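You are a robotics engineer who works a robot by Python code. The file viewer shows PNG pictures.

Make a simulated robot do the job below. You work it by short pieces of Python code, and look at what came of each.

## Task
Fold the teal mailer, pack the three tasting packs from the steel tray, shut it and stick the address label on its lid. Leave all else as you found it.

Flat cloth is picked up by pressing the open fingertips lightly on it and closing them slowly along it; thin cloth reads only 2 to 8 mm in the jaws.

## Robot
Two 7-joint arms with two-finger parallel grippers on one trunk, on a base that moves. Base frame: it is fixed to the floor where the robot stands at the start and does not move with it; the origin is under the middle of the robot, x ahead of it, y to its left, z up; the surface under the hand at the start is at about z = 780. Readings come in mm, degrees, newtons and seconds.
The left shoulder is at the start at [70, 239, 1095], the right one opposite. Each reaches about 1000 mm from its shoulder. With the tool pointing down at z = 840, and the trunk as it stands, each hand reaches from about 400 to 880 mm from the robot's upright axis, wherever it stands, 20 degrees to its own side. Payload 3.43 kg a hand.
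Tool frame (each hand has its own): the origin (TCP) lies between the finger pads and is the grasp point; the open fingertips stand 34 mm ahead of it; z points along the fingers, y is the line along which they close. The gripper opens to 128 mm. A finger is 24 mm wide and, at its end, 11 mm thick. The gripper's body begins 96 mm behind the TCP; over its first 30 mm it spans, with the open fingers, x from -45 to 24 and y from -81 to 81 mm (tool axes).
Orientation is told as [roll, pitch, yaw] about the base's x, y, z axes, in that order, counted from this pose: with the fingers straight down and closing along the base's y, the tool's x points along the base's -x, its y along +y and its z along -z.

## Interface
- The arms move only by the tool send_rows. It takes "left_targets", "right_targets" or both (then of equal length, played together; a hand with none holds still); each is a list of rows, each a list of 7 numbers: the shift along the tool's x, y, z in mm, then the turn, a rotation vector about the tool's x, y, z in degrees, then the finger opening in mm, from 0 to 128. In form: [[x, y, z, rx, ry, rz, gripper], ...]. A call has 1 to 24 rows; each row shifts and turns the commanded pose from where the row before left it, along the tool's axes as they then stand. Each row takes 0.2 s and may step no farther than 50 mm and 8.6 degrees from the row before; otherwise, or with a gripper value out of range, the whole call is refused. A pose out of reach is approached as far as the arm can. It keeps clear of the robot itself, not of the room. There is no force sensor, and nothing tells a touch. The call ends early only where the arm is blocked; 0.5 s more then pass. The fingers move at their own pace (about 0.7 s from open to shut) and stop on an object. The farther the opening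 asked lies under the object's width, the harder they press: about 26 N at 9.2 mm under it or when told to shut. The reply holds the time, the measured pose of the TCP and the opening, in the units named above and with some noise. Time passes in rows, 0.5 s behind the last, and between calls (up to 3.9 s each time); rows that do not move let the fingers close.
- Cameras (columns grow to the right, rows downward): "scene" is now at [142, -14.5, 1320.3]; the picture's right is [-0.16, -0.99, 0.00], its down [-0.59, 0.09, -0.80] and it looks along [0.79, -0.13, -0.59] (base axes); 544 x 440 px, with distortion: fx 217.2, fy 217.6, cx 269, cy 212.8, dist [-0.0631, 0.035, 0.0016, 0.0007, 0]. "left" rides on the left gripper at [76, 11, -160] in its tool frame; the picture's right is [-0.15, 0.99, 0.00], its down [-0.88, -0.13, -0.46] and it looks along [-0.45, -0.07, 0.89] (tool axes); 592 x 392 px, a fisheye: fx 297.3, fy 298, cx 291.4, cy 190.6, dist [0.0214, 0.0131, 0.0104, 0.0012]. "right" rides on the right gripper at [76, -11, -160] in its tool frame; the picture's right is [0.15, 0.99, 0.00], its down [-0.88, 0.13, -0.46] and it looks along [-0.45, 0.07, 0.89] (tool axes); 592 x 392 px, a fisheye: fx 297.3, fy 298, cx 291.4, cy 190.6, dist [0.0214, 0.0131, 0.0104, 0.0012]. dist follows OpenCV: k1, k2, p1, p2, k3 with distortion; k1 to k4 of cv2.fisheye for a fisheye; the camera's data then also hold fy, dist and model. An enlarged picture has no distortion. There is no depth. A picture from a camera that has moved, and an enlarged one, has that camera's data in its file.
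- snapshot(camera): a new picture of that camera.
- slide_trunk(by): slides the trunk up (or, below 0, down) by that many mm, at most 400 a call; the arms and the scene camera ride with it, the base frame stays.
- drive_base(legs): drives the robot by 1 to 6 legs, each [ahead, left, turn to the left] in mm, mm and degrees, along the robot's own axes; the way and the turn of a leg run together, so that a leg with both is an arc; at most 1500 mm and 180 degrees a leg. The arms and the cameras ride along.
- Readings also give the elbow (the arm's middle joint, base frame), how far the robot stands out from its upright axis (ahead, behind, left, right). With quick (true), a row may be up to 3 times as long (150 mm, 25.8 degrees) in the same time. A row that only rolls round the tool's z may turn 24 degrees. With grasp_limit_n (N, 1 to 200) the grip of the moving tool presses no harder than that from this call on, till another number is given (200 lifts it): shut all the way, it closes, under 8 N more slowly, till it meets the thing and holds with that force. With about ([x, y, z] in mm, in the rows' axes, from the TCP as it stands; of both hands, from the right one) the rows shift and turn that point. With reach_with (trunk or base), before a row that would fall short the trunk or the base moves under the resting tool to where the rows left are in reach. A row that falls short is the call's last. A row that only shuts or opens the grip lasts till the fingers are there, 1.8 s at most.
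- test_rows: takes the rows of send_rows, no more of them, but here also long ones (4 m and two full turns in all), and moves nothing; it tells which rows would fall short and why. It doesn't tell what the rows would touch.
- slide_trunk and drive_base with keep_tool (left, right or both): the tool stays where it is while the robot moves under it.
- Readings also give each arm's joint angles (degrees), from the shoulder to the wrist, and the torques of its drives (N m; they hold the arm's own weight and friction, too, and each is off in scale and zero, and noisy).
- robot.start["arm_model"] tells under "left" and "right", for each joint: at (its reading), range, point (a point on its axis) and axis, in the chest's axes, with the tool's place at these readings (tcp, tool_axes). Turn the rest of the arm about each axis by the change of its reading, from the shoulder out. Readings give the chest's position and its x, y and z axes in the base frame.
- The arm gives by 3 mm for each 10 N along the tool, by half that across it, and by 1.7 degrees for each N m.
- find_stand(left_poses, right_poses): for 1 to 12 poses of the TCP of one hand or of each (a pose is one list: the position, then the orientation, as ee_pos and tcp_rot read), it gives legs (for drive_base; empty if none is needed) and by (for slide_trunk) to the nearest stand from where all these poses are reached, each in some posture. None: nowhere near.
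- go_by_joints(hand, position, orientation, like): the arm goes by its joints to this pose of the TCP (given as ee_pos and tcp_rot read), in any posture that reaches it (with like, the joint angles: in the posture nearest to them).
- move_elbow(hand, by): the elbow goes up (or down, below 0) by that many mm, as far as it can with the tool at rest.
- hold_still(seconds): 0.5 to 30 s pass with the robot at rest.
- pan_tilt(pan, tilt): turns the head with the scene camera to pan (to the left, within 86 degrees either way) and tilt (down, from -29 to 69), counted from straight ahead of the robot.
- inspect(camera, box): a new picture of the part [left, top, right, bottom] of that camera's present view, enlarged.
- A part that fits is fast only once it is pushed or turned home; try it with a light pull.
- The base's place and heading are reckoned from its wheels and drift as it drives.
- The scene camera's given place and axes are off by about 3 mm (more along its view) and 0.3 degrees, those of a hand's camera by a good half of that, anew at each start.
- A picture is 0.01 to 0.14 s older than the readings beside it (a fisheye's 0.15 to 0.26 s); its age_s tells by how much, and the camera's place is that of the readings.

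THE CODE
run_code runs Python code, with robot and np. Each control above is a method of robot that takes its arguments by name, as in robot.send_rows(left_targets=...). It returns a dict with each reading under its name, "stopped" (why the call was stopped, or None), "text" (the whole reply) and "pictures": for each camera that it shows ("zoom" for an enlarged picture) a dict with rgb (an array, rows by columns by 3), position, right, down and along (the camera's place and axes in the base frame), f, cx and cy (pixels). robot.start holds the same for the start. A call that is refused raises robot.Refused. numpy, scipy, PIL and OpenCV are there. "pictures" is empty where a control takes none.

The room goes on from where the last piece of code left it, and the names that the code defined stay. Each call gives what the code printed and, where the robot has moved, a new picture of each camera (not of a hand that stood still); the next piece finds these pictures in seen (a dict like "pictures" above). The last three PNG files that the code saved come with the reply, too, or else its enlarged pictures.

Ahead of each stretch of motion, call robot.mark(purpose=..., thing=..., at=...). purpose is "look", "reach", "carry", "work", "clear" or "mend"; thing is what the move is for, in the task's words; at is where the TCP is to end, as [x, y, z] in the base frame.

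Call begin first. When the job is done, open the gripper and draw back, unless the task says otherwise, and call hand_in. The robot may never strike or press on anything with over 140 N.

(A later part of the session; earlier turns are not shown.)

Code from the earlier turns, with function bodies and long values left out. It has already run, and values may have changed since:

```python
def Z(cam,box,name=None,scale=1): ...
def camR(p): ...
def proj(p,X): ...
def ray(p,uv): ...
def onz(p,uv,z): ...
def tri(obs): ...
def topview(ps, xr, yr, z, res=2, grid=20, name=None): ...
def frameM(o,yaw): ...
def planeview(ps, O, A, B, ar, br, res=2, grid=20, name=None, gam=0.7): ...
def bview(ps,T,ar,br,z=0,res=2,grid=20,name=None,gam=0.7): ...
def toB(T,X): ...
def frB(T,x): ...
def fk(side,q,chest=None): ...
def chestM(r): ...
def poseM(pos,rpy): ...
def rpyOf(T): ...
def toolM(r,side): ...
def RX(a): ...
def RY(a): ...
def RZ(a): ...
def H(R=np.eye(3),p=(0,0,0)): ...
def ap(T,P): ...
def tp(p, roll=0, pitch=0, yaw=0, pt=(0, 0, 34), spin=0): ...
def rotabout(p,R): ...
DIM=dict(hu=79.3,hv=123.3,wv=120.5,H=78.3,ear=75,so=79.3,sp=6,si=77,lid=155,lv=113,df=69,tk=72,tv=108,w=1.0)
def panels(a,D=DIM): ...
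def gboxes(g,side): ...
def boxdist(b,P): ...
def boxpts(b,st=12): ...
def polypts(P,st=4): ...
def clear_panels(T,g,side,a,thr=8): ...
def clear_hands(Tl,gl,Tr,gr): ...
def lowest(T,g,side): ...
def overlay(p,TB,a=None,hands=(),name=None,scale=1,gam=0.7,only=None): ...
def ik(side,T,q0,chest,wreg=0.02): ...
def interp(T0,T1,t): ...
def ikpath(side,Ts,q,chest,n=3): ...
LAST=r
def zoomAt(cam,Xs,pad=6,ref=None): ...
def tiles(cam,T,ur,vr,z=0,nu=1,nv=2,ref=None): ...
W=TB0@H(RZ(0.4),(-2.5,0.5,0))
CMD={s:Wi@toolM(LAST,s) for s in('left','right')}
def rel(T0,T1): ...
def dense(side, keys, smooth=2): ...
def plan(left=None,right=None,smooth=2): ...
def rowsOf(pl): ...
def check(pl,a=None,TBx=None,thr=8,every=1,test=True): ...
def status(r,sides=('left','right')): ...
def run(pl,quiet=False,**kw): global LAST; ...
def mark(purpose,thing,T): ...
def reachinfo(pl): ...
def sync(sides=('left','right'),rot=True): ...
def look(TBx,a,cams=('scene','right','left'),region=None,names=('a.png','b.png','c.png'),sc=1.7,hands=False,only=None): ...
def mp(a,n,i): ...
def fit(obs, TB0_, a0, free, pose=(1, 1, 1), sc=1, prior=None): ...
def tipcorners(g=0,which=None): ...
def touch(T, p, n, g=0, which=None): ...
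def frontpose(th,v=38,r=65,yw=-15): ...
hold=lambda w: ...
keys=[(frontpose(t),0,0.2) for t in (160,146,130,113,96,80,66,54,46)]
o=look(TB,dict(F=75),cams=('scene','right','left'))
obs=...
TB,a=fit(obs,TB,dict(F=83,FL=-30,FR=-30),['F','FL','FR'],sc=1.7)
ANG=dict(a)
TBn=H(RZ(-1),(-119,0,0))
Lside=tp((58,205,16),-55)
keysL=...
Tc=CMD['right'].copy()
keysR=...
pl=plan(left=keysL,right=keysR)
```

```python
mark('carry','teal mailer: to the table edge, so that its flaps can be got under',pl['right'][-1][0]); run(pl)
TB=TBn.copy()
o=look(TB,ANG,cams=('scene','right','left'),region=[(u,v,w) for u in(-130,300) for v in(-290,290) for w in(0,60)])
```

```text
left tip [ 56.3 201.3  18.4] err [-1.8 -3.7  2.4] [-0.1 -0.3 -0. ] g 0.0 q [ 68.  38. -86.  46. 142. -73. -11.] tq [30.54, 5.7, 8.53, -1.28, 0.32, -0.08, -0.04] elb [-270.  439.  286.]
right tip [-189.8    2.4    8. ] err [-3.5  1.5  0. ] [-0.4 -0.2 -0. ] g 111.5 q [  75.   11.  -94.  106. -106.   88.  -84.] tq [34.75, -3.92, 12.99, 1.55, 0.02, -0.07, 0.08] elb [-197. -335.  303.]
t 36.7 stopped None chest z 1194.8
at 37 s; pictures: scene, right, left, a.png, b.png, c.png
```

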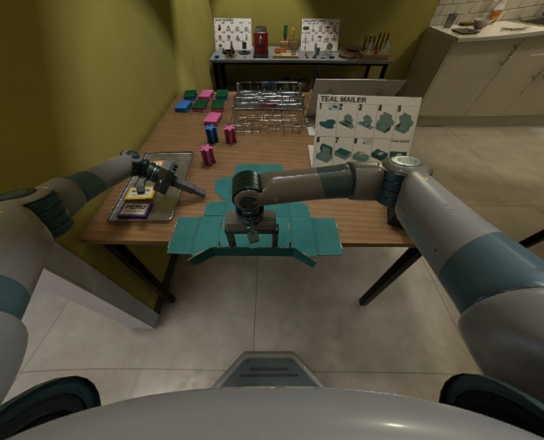

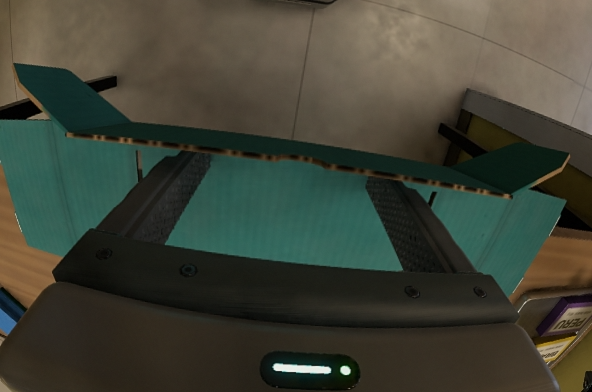

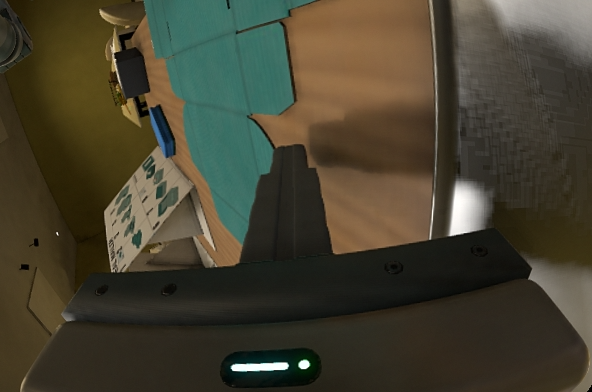

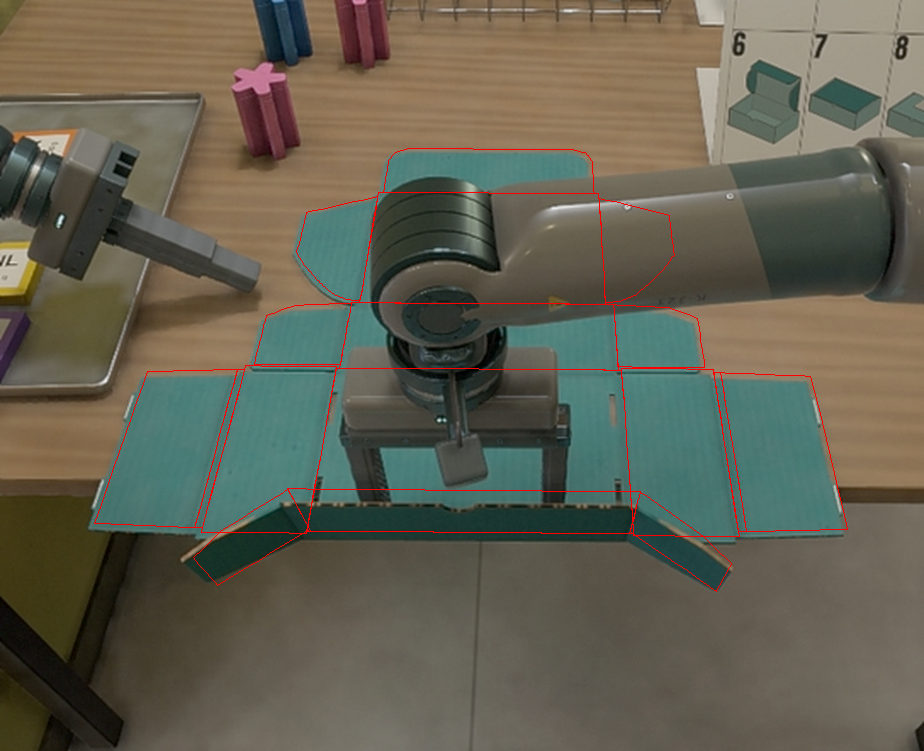

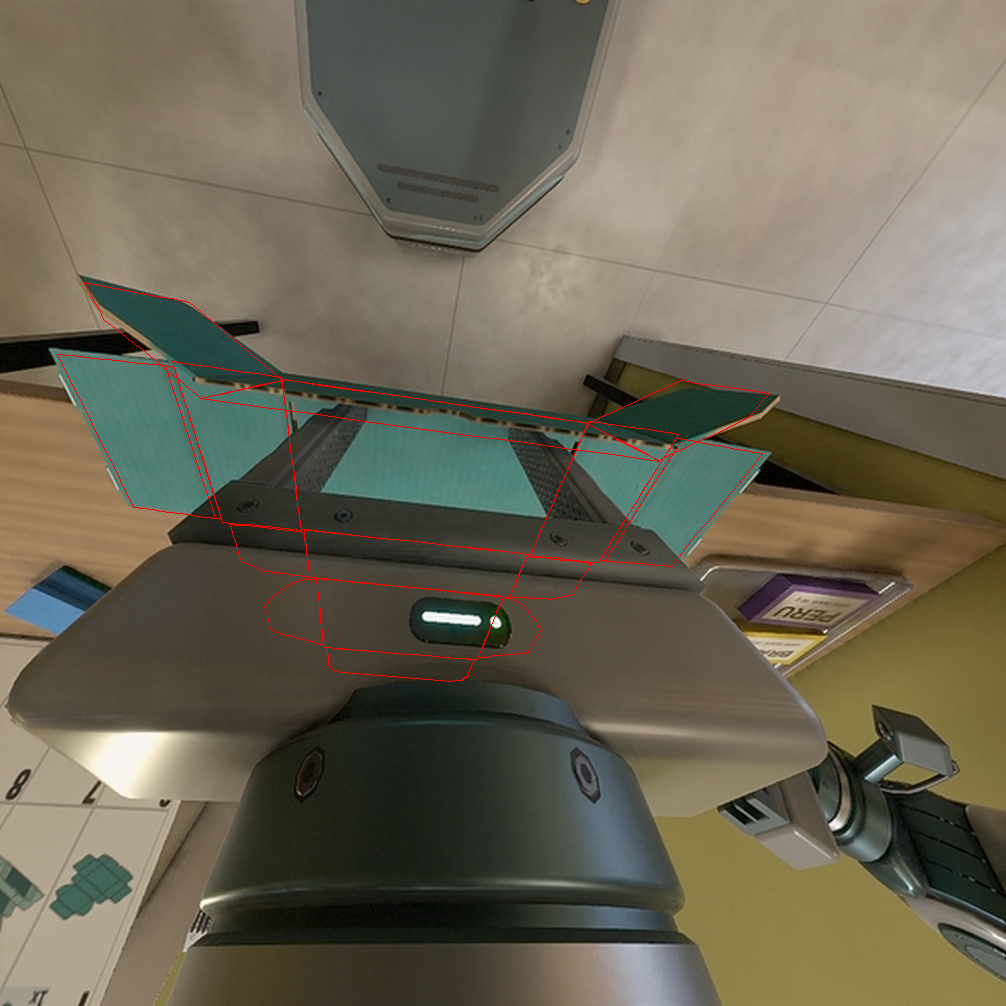

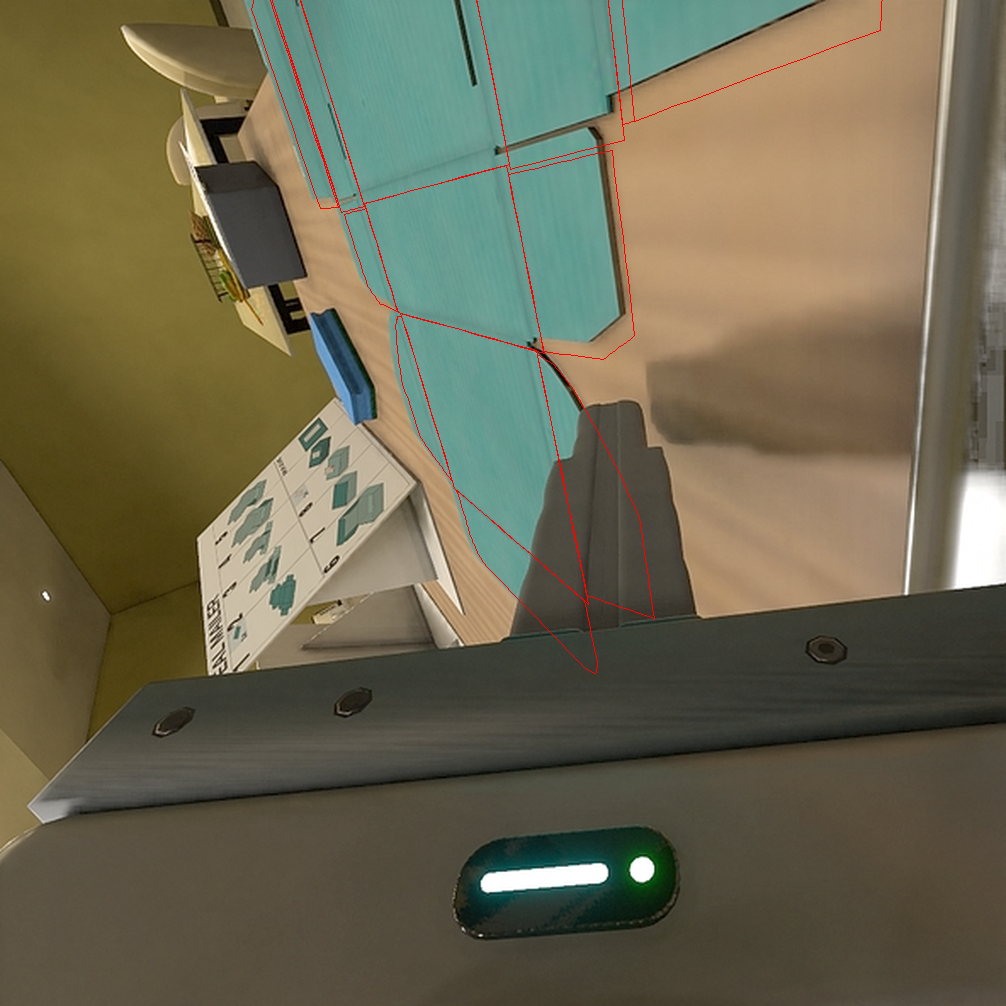

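```python
obs=[(o['scene'],('L2',2),(145,377)),(o['scene'],('L2',3),(88,531)),(o['scene'],('R2',3),(843,534)),(o['scene'],('R2',2),(807,381)),(o['scene'],('F',2),(283,504)),(o['scene'],('F',1),(634,509)),
     (o['right'],('R2',3),(49,348)),(o['right'],('L2',3),(771,452)),(o['right'],('F',1),(195,379)),(o['right'],('F',2),(673,447)),(o['left'],('L',2),(607,112)),(o['left'],('base',2),(497,150))]
TB,a=fit(obs,TB,ANG,['F'],sc=1.7); ANG.update(a)
sync(rot=False)
print(clear_panels(np.linalg.inv(TB)@CMD['right'],112,'right',ANG,10))
S3=tiles('scene',W,(-220,-100),(-420,420),nv=3,ref=robot.snapshot(camera='scene')['pictures']['scene'])
bview(S3,W,(-230,-90),(-420,420),0,1.5,20,'a.png');
```

```text
pose [-124.3    2.     0. ] yaw -1.0 {'F': 78.4} res [1.6 1.6 2.4 2.1 0.9 3.6 3.3 3.2 2.  2.1 5.6 4.5]
{'base': ('tip+', 7.0), 'F': ('tip+', 3.4)}
at 37 s; pictures: a.png
```

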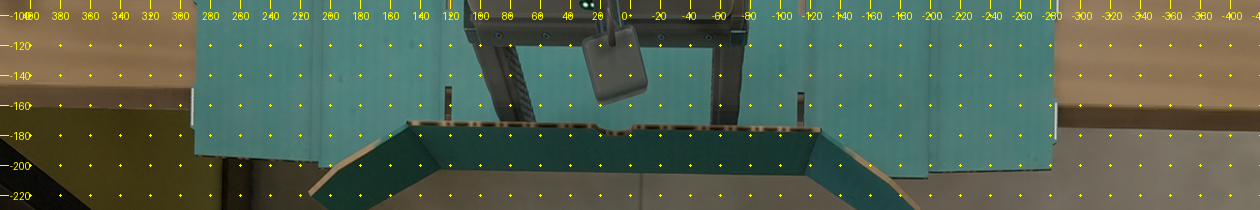

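```python
def tilt(b): return TB@rotabout((-29,0,0),RY(-b))
Hl=tp((-65.5,0,2))
pl=plan(right=[(TB@Hl,112,0.4),(tilt(7)@Hl,112,0.4),(tilt(17)@Hl,112,0.5),(tilt(21)@Hl,112,0.4)])
mark('work','teal mailer: tip its rear up over the table edge',pl['right'][-1][0]); run(pl)
o=look(tilt(21),{**ANG,'B':-12,'lid':-6},cams=('scene','left'),region=[(u,v,w) for u in(-130,300) for v in(-290,290) for w in(0,60)])
```

```text
left tip [ 56.5 201.8  18.3] err [ 0.2  0.5 -0.1] [-0.1 -0.3 -0. ] g 0.0 q [ 68.  38. -85.  46. 142. -73. -11.] tq [29.69, 5.2, 9.35, -1.33, 0.64, -0.16, -0.19] elb [-268.  436.  288.]
right tip [-187.4    2.4  -10.1] err [ 0.8 -0.6  1.2] [-0.2  0.2 -0.1] g 111.5 q [  74.    9. -103.  117. -130.   92.  -68.] tq [30.68, -3.17, 11.03, 1.42, -0.79, 0.33, -0.04] elb [-199. -318.  290.]
t 39.0 stopped None chest z 1194.2
at 39 s; pictures: scene, right, a.png, b.png
```

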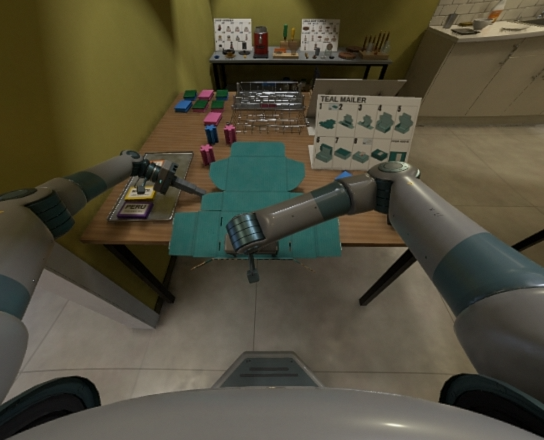

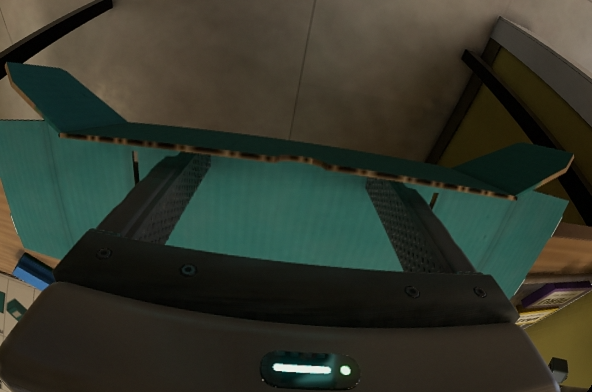

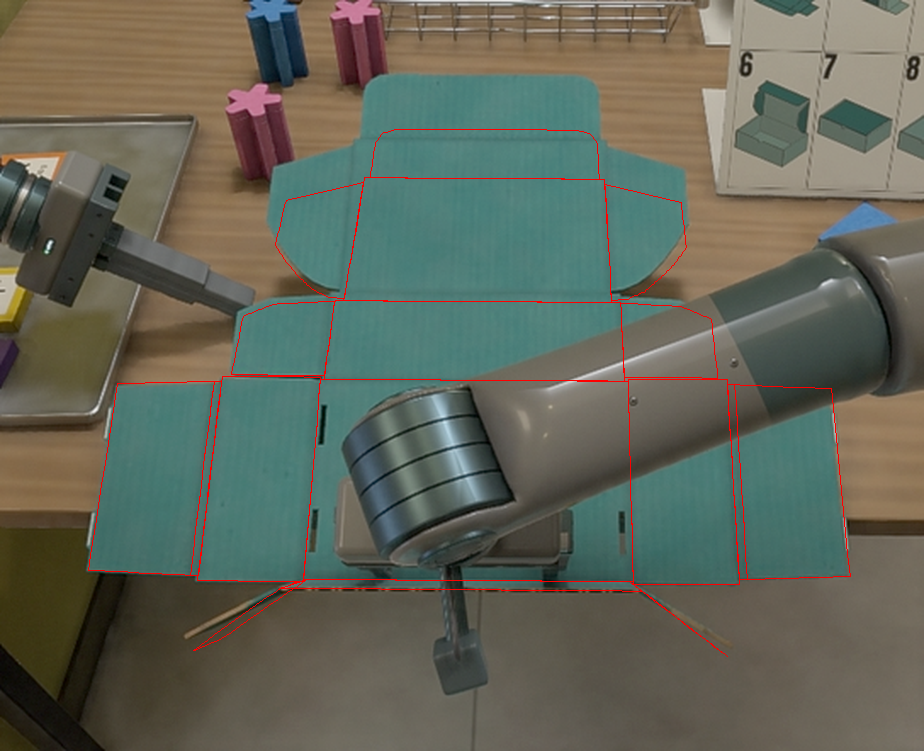

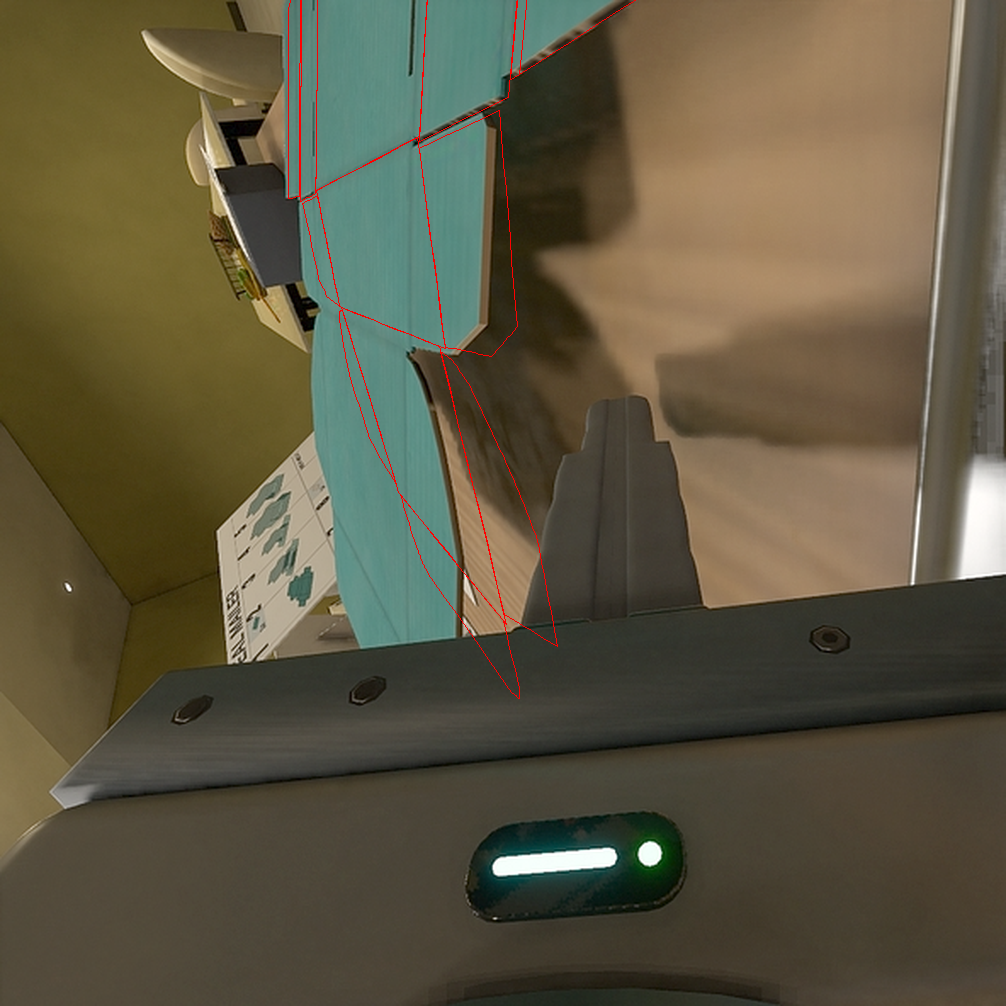

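```python
sync(('left',),rot=False)
LOW=(12,0,34)
HB=lambda w,pitch=-46: TB@tp((8,22,w),0,pitch,0,LOW)
Lin=TB@tp((180,132,14),-55)
keysL=[(Lin,0,0.8)]
keysR=[(None,112,0.6),(tilt(11)@Hl,112,0.6),(TB@tp((-58,3,10),0,-18),116,0.4),(TB@tp((-15,18,22),0,-36,0,LOW),126,0.7),(HB(10),128,0.5),(HB(2),128,0.3),(HB(-5),128,0.5)]
pl=plan(left=keysL,right=keysR); reachinfo(pl); check(pl)
for i in range(5,len(pl['right'])): print(i,clear_panels(np.linalg.inv(tilt(10 if i<13 else 0))@pl['right'][i][0],pl['right'][i][1],'right',ANG,8))
print(lowest(Lin,0,'left'))
def backpose(th,v=95):
    t=np.radians(th); e=np.array([np.cos(t),0,np.sin(t)]); n=np.array([np.sin(t),0,-np.cos(t)]); h=np.array([79.3,v,1])
    if th<=90: C=h+np.interp(th,[0,45,90],[92,98,108])*e+n+np.array([12,0,-26])
    else: C=h+73*e+n+np.array([12,0,9])
    return TB@tp(C,-55)
for th in (25,45,70,90,110,130,150):
    print(th,ap(np.linalg.inv(TB)@backpose(th),(0,0,34)).round(),clear_panels(np.linalg.inv(TB)@backpose(th),0,'left',{**ANG,'B':th,'lid':min(0,122-th)},5),clear_hands(backpose(th),0,HB(2),128))
print(clear_panels(np.linalg.inv(TB)@HB(2),128,'right',{**ANG,'B':151,'lid':-29,'DL':20},10))
```

```text
left shoulder-wrist 724.0 732.0
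right shoulder-wrist 462.0 485.0
left rows 18 max step 17.8 max turn 0.3
right rows 18 max step 13.7 max turn 5.1
hands (146.2, 'tip-', 'tip+', 14)
every row is in reach
5 {'base': ('tip+', 0.7), 'F': ('tip+', 2.7)}
6 {'base': ('tip+', 6.2), 'F': ('tip+', 7.8)}
7 {}
8 {}
9 {}
10 {}
11 {}
12 {}
13 {}
14 {'base': ('tip+', 3.7)}
15 {'base': ('tip+', 0.2), 'F': ('body', 5.5)}
16 {'base': ('tip+', -1.7), 'F': ('body', 2.8)}
17 {'base': ('tip+', -3.7), 'F': ('body', 0.6)}
{'tip+': 5.0, 'tip-': 14.0, 'fin+': 26.5, 'fin-': 40.4, 'body': 33.7, 'neck': 86.7, 'wrist': 108.9, 'cam': 94.1}
25 [178.  95.  14.] {'lid': ('tip-', 0.8), 'DL': ('fin+', -8.5)} (141.5, 'tip+', 'tip+')
45 [161.  95.  44.] {'lid': ('tip-', 1.2), 'DL': ('fin-', -8.2)} (125.6, 'tip+', 'tip+')
70 [128.  95.  72.] {'lid': ('tip-', 1.0), 'DL': ('body', -8.6)} (101.0, 'tip+', 'tip+')
90 [92. 95. 83.] {'B': ('tip+', 1.0), 'lid': ('tip-', 1.0), 'DL': ('body', -9.2)} (78.2, 'tip+', 'tip+')
110 [67. 95. 79.] {'B': ('tip+', 2.0), 'lid': ('tip+', 2.5), 'DL': ('tip+', 3.7)} (57.9, 'tip+', 'tip+')
130 [45. 95. 67.] {'B': ('tip+', 2.3), 'lid': ('tip+', 3.7)} (33.7, 'tip+', 'tip+')
150 [29. 95. 47.] {'B': ('tip+', 2.3), 'lid': ('tip+', 4.4)} (9.2, 'tip+', 'tip+')
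{'base': ('tip+', 1.2), 'F': ('body', 6.8), 'B': ('tip+', 4.8), 'lid': ('body', -1.2), 'T': ('body', 9.2)}
at 39 s; pictures: scene
```

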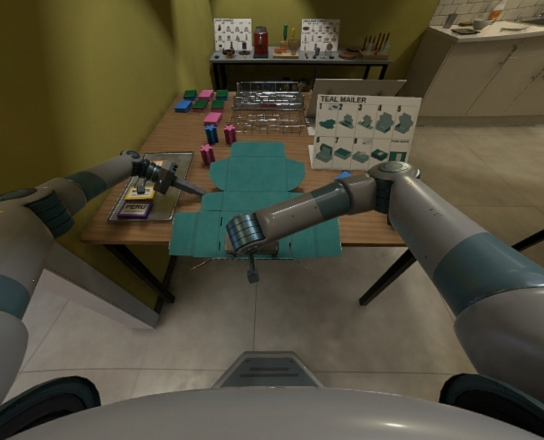

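```python
HB=lambda w,pitch=-46: TB@tp((8,0,w),0,pitch,0,LOW)
keysR=[(None,112,0.6),(tilt(11)@Hl,112,0.6),(TB@tp((-58,0,10),0,-18),112,0.4),(TB@tp((-15,0,22),0,-36,0,LOW),112,0.7),(HB(10),112,0.5),(HB(2),112,0.3),(HB(-5),112,0.5)]
pl=plan(left=keysL,right=keysR)
mark('reach','teal mailer: finger under the lid, hold on the base',Lin); run(pl)
o=look(TB,{**ANG,'B':12,'lid':0,'DL':15},cams=('scene','left'),region=[(u,v,w) for u in(-130,300) for v in(-290,290) for w in(0,60)])
```

```text
left tip [ 56.  132.   12.8] err [-2.   1.2 -1.2] [-0.  -0.1  0.1] g 0.0 q [ 68.  35. -84.  51. 139. -67.  -6.] tq [33.1, 3.88, 11.58, -1.4, 1.22, 0.02, -0.06] elb [-258.  415.  276.]
right tip [-103.9    2.    10.9] err [3.7 0.3 6.8] [-0.  -0.9 -0. ] g 111.9 q [  78.    5. -116.  116. -154.   97.  -58.] tq [18.94, -3.06, 4.08, 1.44, 2.62, -1.29, 0.1] elb [-191. -293.  312.]
t 42.8 stopped None chest z 1194.2
at 43 s; pictures: scene, right, left, a.png, b.png
```

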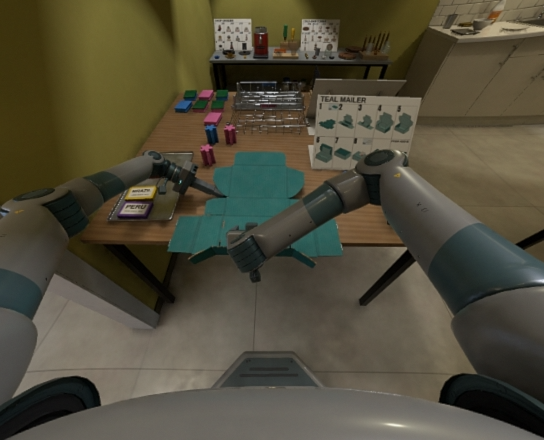

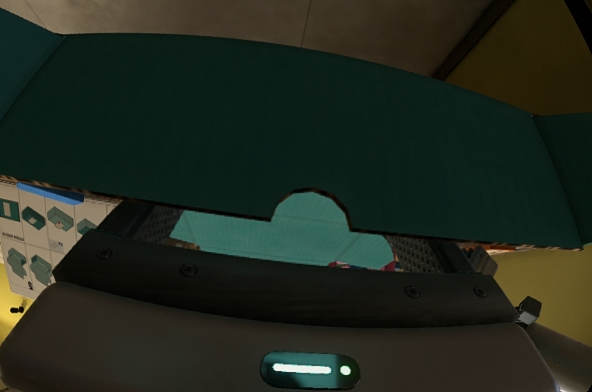

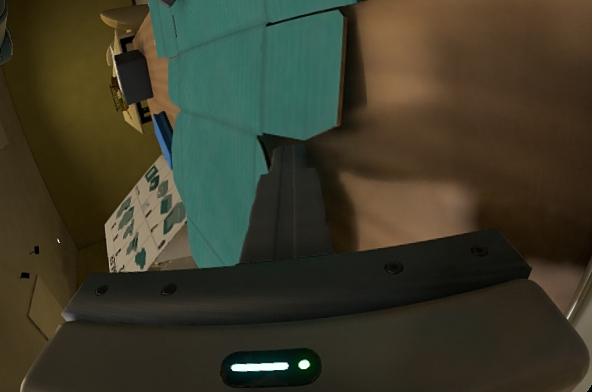

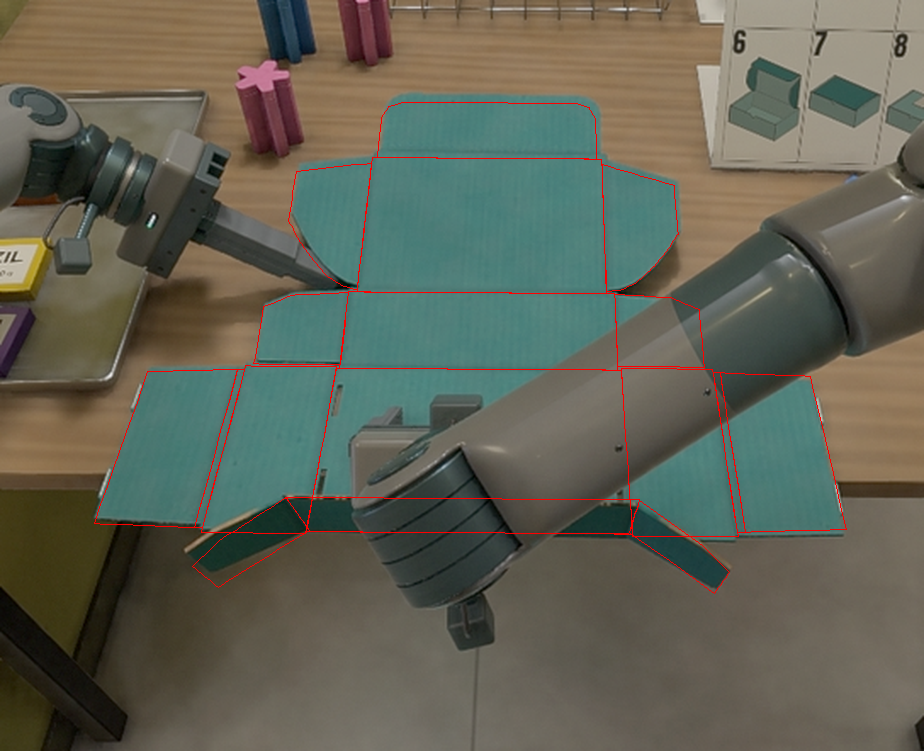

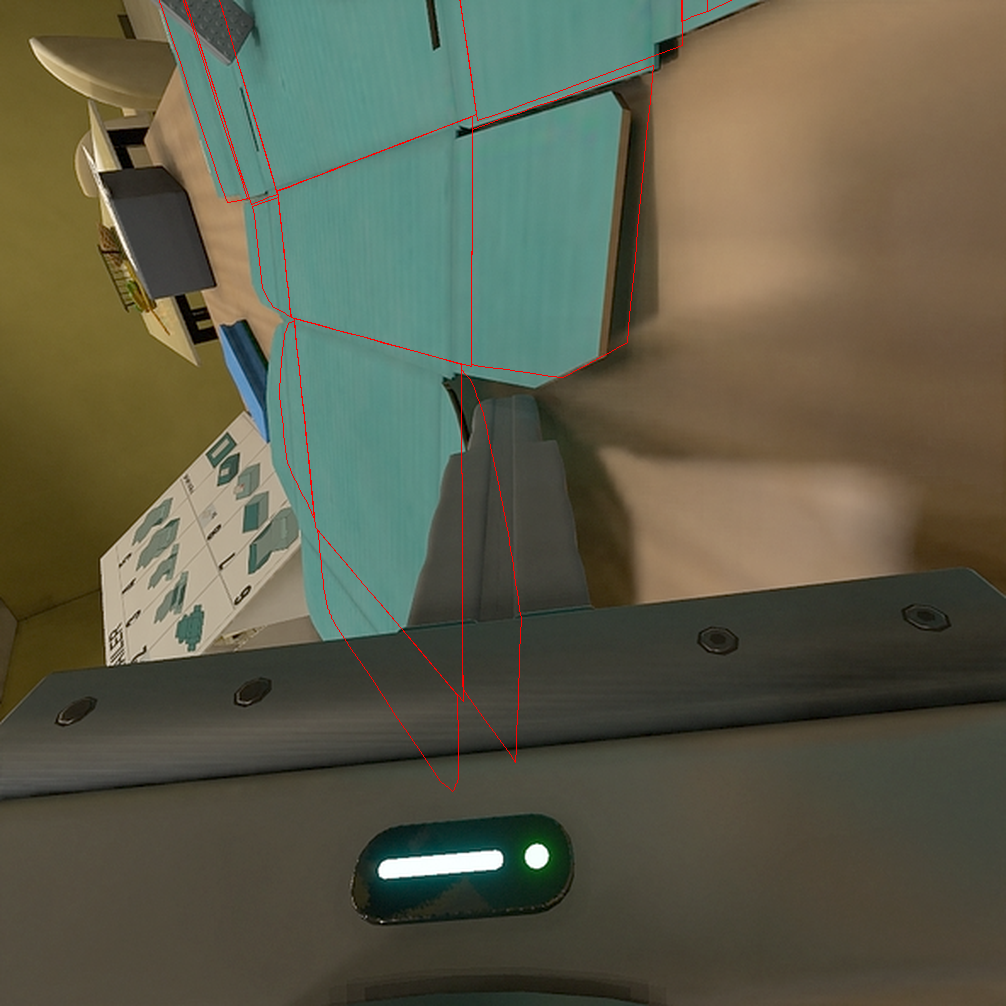

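```python
TB=H(RZ(-1),(-123,2,0))
def backpose(th,v=98):
    t=np.radians(th); e=np.array([np.cos(t),0,np.sin(t)]); n=np.array([np.sin(t),0,-np.cos(t)]); h=np.array([79.3,v,1])
    yw=np.interp(th,[25,55,100,135],[0,-12,-12,0])
    if th<=90: C=h+np.interp(th,[0,45,90],[94,98,108])*e+n+np.array([12,0,-26])
    else: C=h+73*e+n+np.array([12,0,9])
    return TB@tp(C,-55,0,yw)
keys=[(TB@tp((180,113,14),-55),0,0.4),(backpose(27),0,0.4)]+[(backpose(t),0,0.25) for t in (38,50,62,74,86,98,110,120)]
pl=plan(left=keys,smooth=1); check(pl)
mark('work','teal mailer back wall',backpose(120)); run(pl)
REG=[(u,v,w) for u in(-150,120) for v in(-290,290) for w in(0,200)]
o=look(TB,{**ANG,'B':120,'lid':0,'DL':15},cams=('scene','left'),region=REG)
```

```text
left rows 14 max step 17.8 max turn 3.8
hands (64.9, 'tip+', 'tip+', 13)
every row is in reach
left tip [-60.9 102.3  75.8] err [4.2 3.5 1.9] [-0.5 -0.6  0.6] g 0.0 q [ 71.  50. -88.  88. 134. -54.   8.] tq [17.19, 2.22, 6.53, 4.71, 0.01, -2.11, -0.22] elb [-318.  506.  316.]
right tip [-105.2    1.3   10.7] err [ 2.3 -0.4  6.5] [-0.  -1.2  0.1] g 111.9 q [  78.    5. -116.  116. -154.   97.  -58.] tq [20.0, -2.31, 3.99, 1.4, 2.78, -1.28, 0.04] elb [-191. -293.  312.]
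t 46.1 stopped None chest z 1193.3
at 46 s; pictures: scene, left, a.png, b.png
```

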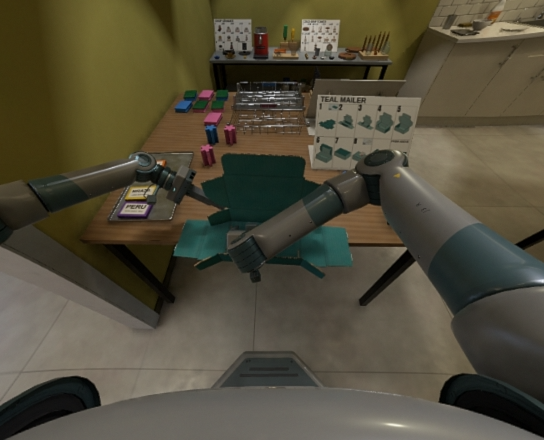

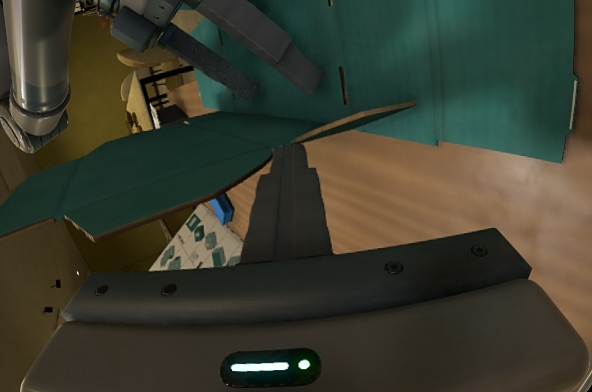

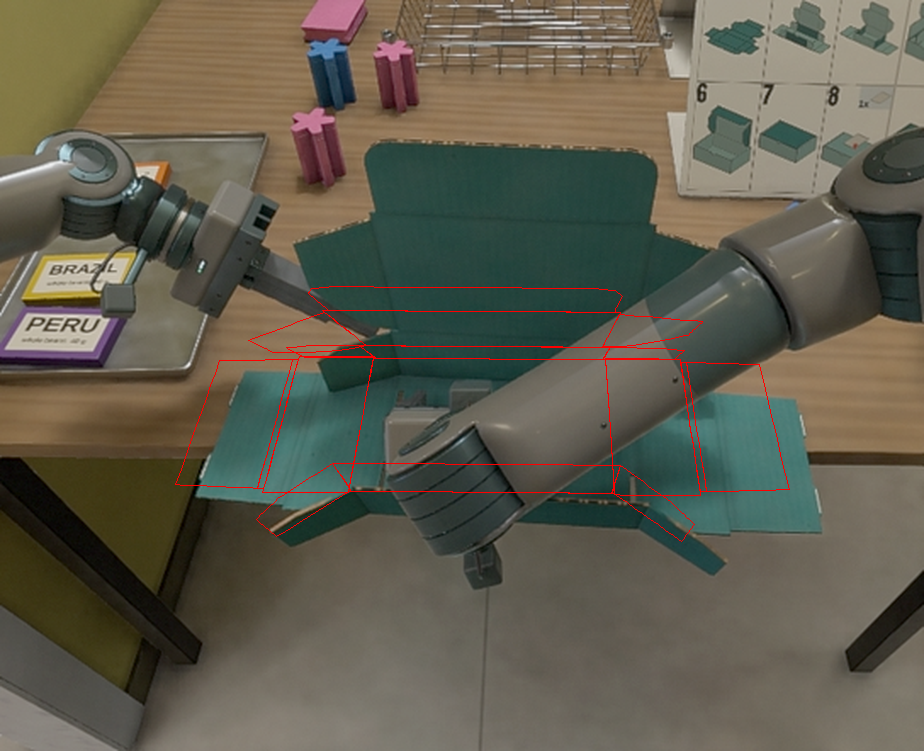

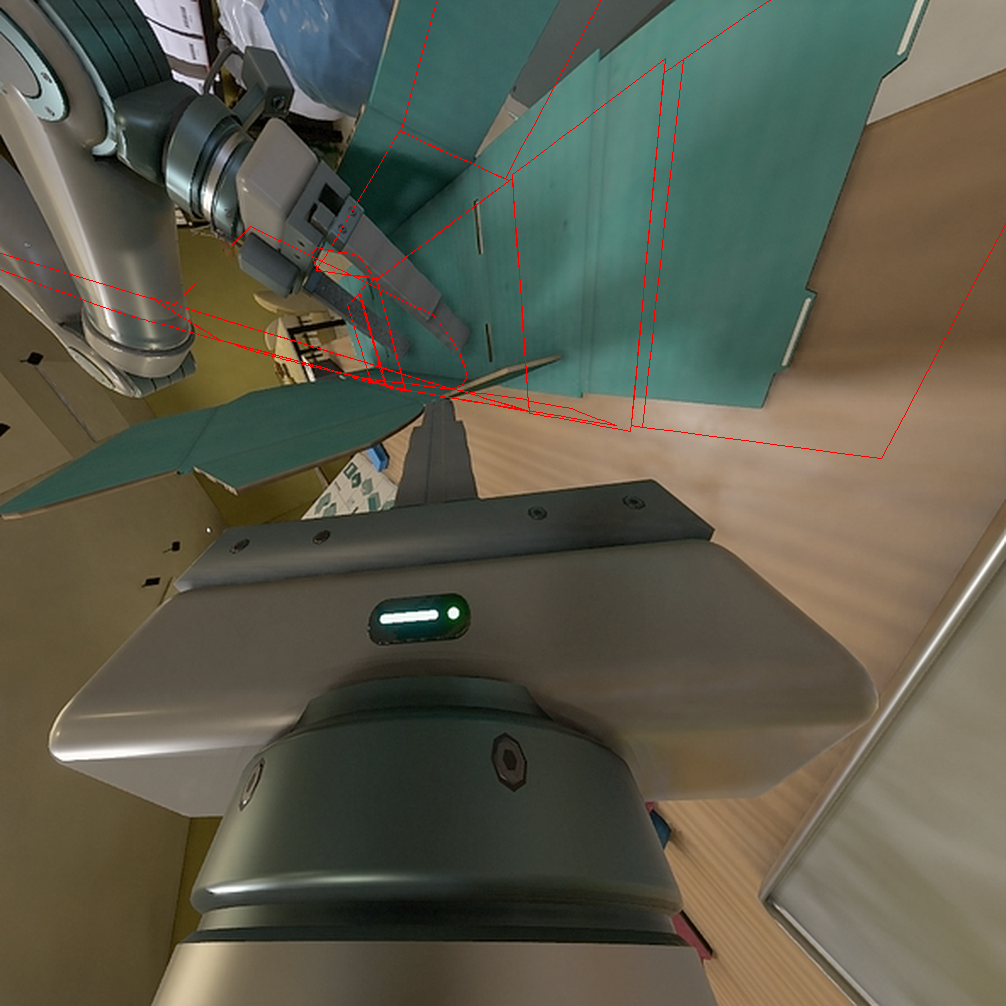

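```python
obs=[(o['scene'],('L2',2),(245,372)),(o['scene'],('L2',3),(195,497)),(o['scene'],('R2',3),(820,533)),(o['scene'],('R2',2),(798,400)),(o['scene'],('F',2),(351,489)),(o['scene'],('F',1),(646,503)),
     (o['scene'],('lid',2),(372,213)),(o['scene'],('lid',1),(655,226)),(o['scene'],('BL',1),(331,392)),(o['scene'],('BL',2),(319,370)),(o['scene'],('B',2),(381,333)),(o['scene'],('DL',6),(295,243)),
     (o['left'],('L2',2),(762,407)),(o['left'],('L',2),(583,397)),(o['left'],('L',3),(598,51)),(o['left'],('lid',2),(180,474)),(o['left'],('DL',6),(234,492))]
TB,a=fit(obs,TB,{**ANG,'B':100,'lid':0,'BL':20,'DL':0},['F','B','lid','BL','DL'],sc=1.7); ANG.update(a)
for s in('left','right'):
    M=np.linalg.inv(W@TB)@toolM(LAST,s); print(s,ap(M,(0,0,34)).round(1),clear_panels(M,LAST[s+'_grip_width'],s,ANG,10))
o=look(TB,ANG,cams=('scene',),region=REG)
o2=look(TB,None,cams=('scene','left'),region=[(u,v,w) for u in(30,110) for v in(70,210) for w in(0,110)],names=('b.png','c.png'))
```

```text
pose [-152.7  -23.6    0. ] yaw -4.1 {'F': 77.9, 'B': 98.6, 'lid': -7.0, 'BL': 23.2, 'DL': 5.2} res [1.  0.8 3.2 1.6 1.5 2.7 2.1 1.3 3.5 3.9 8.  2.6 2.7 1.  3.9 2.5 3.4]
left [ 82.6 132.1  75.8] {'B': ('tip-', 9.1), 'BL': ('tip-', 6.8), 'DL': ('tip-', 4.2)}
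right [45.6 28.2 10.7] {'base': ('tip-', 0.9)}
at 46 s; pictures: a.png, b.png, c.png
```

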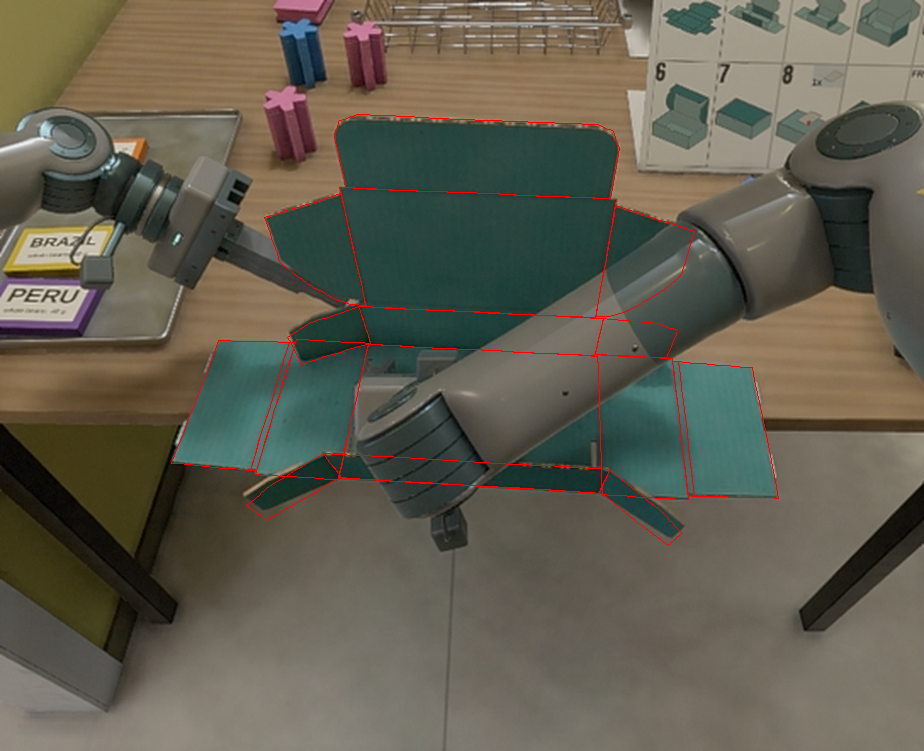

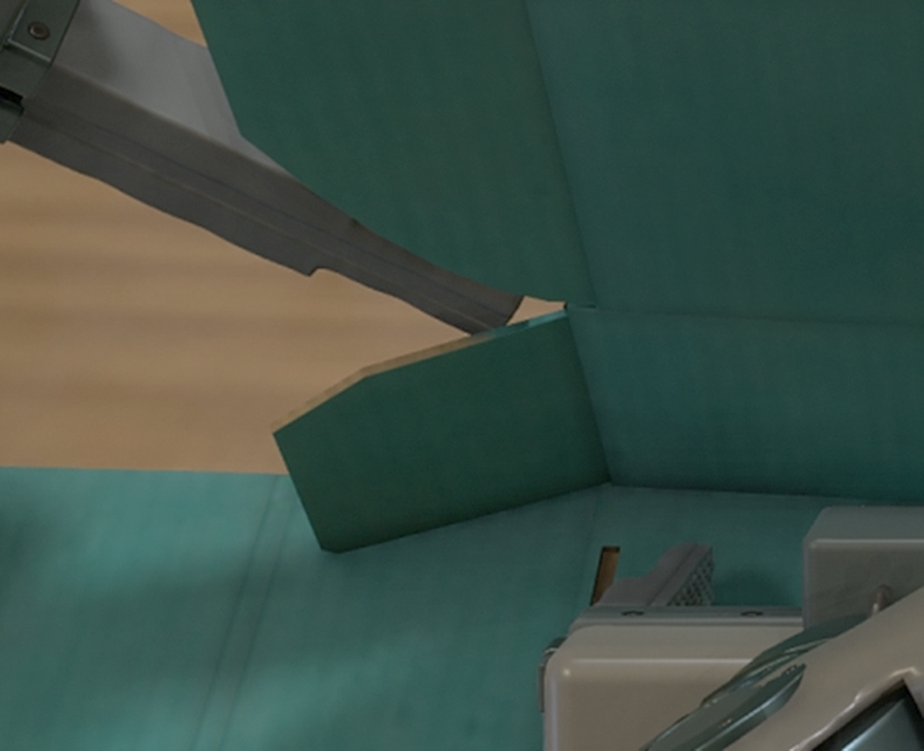

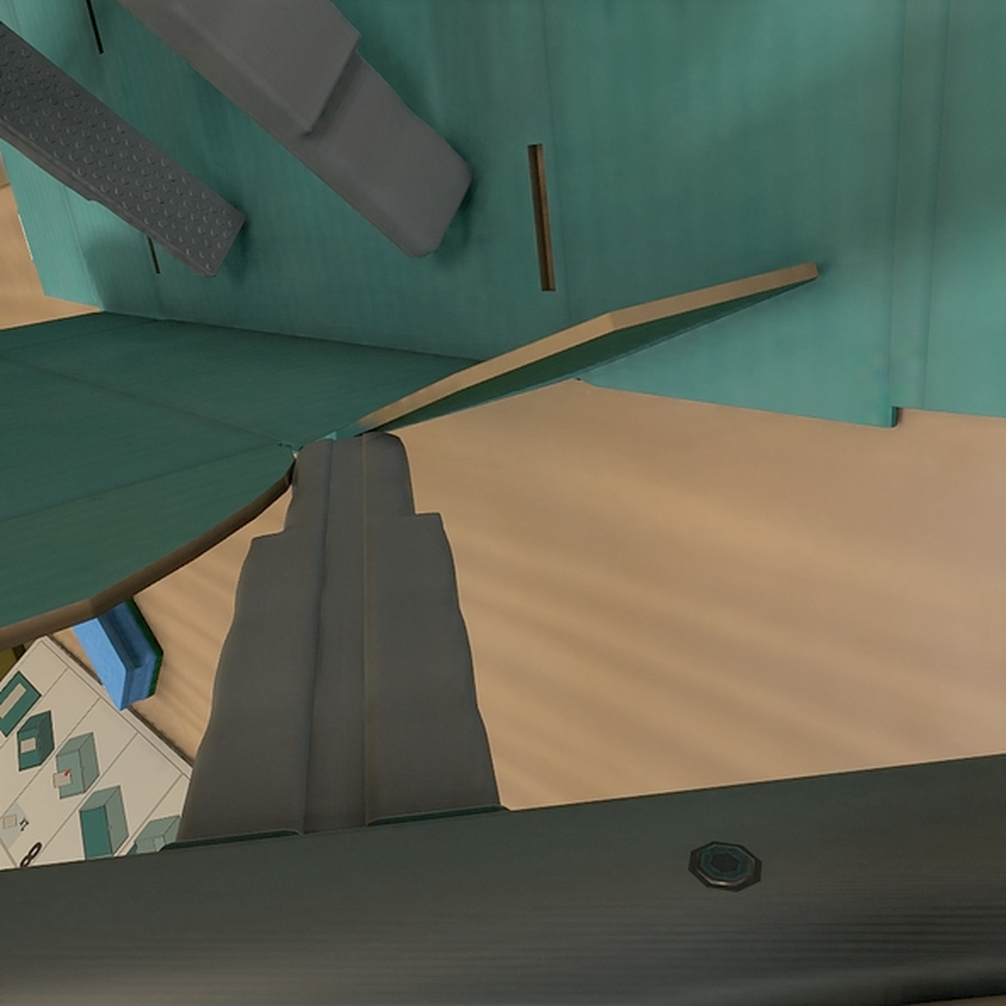

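```python
keys=[(TB@tp((98,136,74),-55,0,-5),0,0.4),(TB@tp((135,136,60),-55,0,-5),0,0.4),(TB@tp((168,136,36),-55,0,-3),0,0.5)]
pl=plan(left=keys,smooth=1); check(pl)
mark('mend','teal mailer back wall: ease off after the blank slid',keys[-1][0]); run(pl)
REG2=[(u,v,w) for u in(-150,250) for v in(-290,290) for w in(0,200)]
o=look(TB,{**ANG,'B':48,'lid':0,'DL':5,'BL':0},cams=('scene','left'),region=REG2)
```

```text
left rows 7 max step 18.4 max turn 1.4
hands (72.3, 'tip+', 'tip+', 0)
every row is in reach
left tip [24.5 99.5 32.4] err [-0.2 -0.5 -3.7] [-0.3 -0.5  0. ] g 0.0 q [ 69.  36. -86.  60. 138. -67.  -4.] tq [29.48, 3.35, 9.61, 0.85, 0.53, -0.27, -0.23] elb [-259.  423.  285.]
right tip [-105.4    1.1   10.6] err [ 2.1 -0.6  6.4] [-0.  -1.2  0.1] g 111.9 q [  78.    5. -115.  116. -154.   97.  -58.] tq [20.57, -3.11, 4.05, 1.59, 2.82, -1.37, 0.04] elb [-189. -291.  311.]
t 49.0 stopped None chest z 1192.0
at 49 s; pictures: scene, left, a.png, b.png
```

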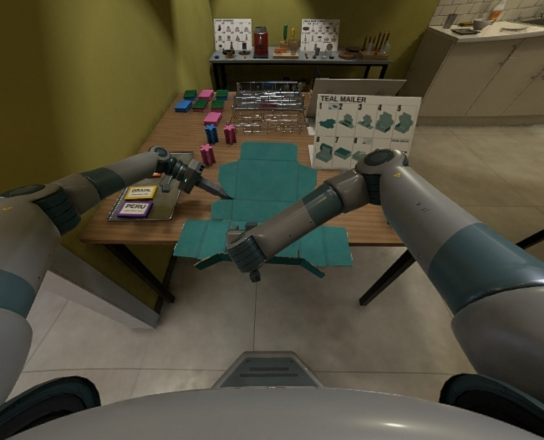

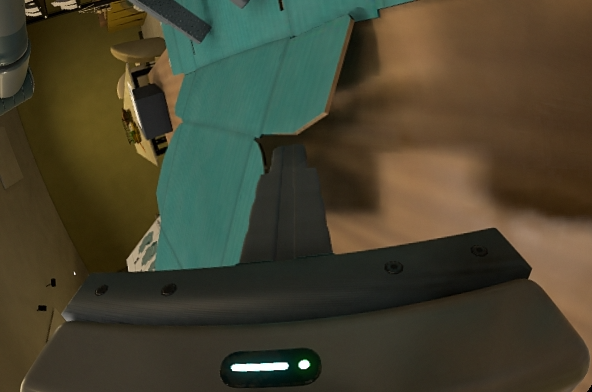

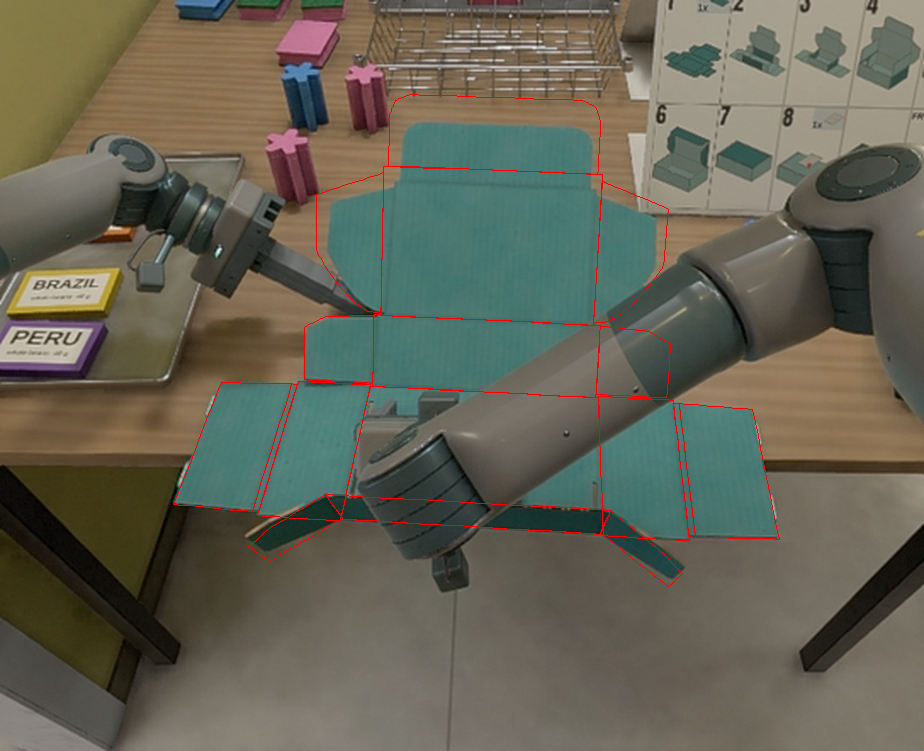

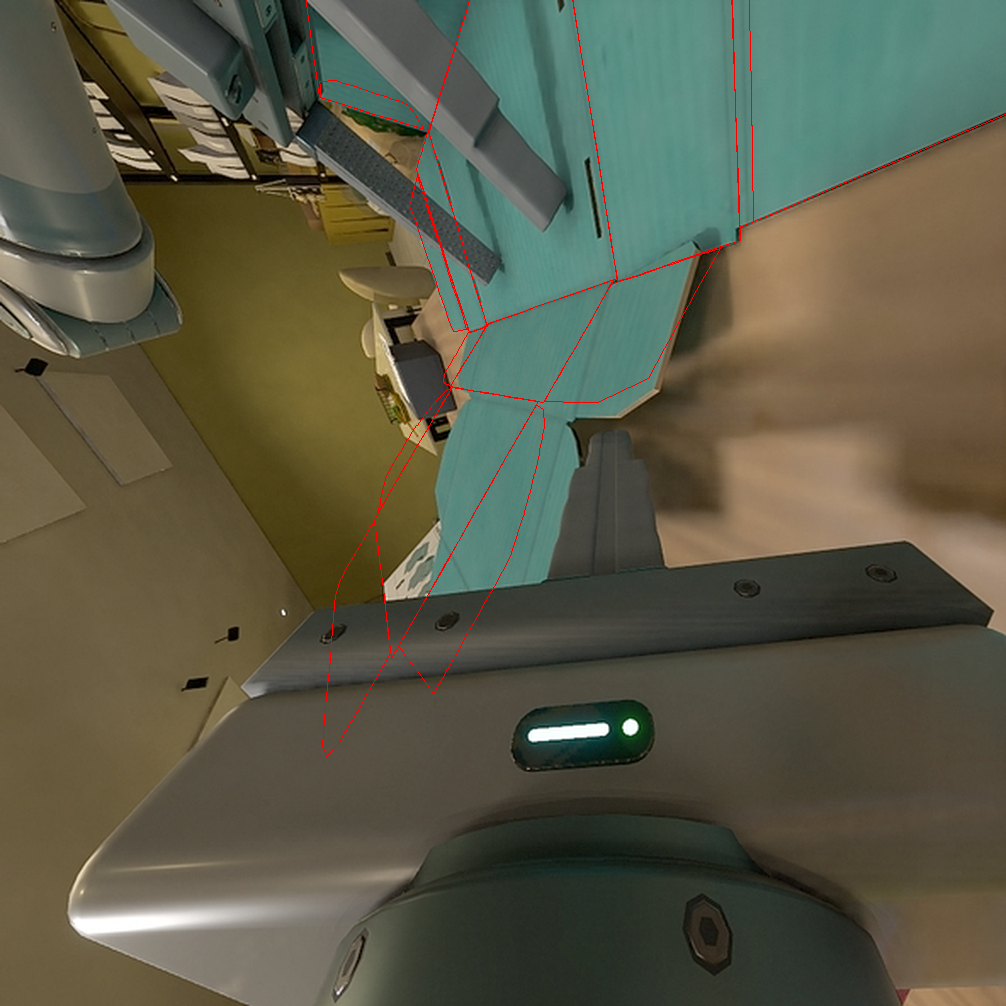

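```python
DIM['H']=78
obs=[(o['scene'],('lid',2),(396,183)),(o['scene'],('lid',1),(594,190)),(o['scene'],('BL',1),(304,378)),(o['scene'],('BL',2),(304,325)),(o['scene'],('DL',6),(330,203)),(o['scene'],('DR',6),(657,219)),
     (o['left'],('BL',1),(695,240)),(o['left'],('BL',2),(657,391)),(o['left'],('BL',3),(619,417)),(o['left'],('B',2),(574,419)),(o['left'],('B',1),(465,400))]
T_,a=fit(obs,TB,{**ANG,'B':35,'lid':0,'BL':5,'DL':0},['B','lid','BL','DL'],pose=(0,0,0),sc=1.7); ANG.update(a)
for s in('left','right'):
    M=np.linalg.inv(W@TB)@toolM(LAST,s); print(s,ap(M,(0,0,34)).round(1),clear_panels(M,LAST[s+'_grip_width'],s,ANG,10))
o=look(TB,ANG,cams=('scene','left'),region=[(u,v,w) for u in(50,200) for v in(70,210) for w in(0,90)])
```

```text
pose [-152.7  -23.6    0. ] yaw -4.1 {'B': 33.5, 'lid': -4.0, 'BL': 7.6, 'DL': 9.2} res [0.8 1.9 2.1 2.7 1.  1.  3.3 1.3 1.1 0.7 6.1]
left [168.  135.4  32.4] {'DL': ('fin-', -2.1)}
right [45.4 28.  10.6] {'base': ('tip-', 0.8)}
at 49 s; pictures: a.png, b.png
```

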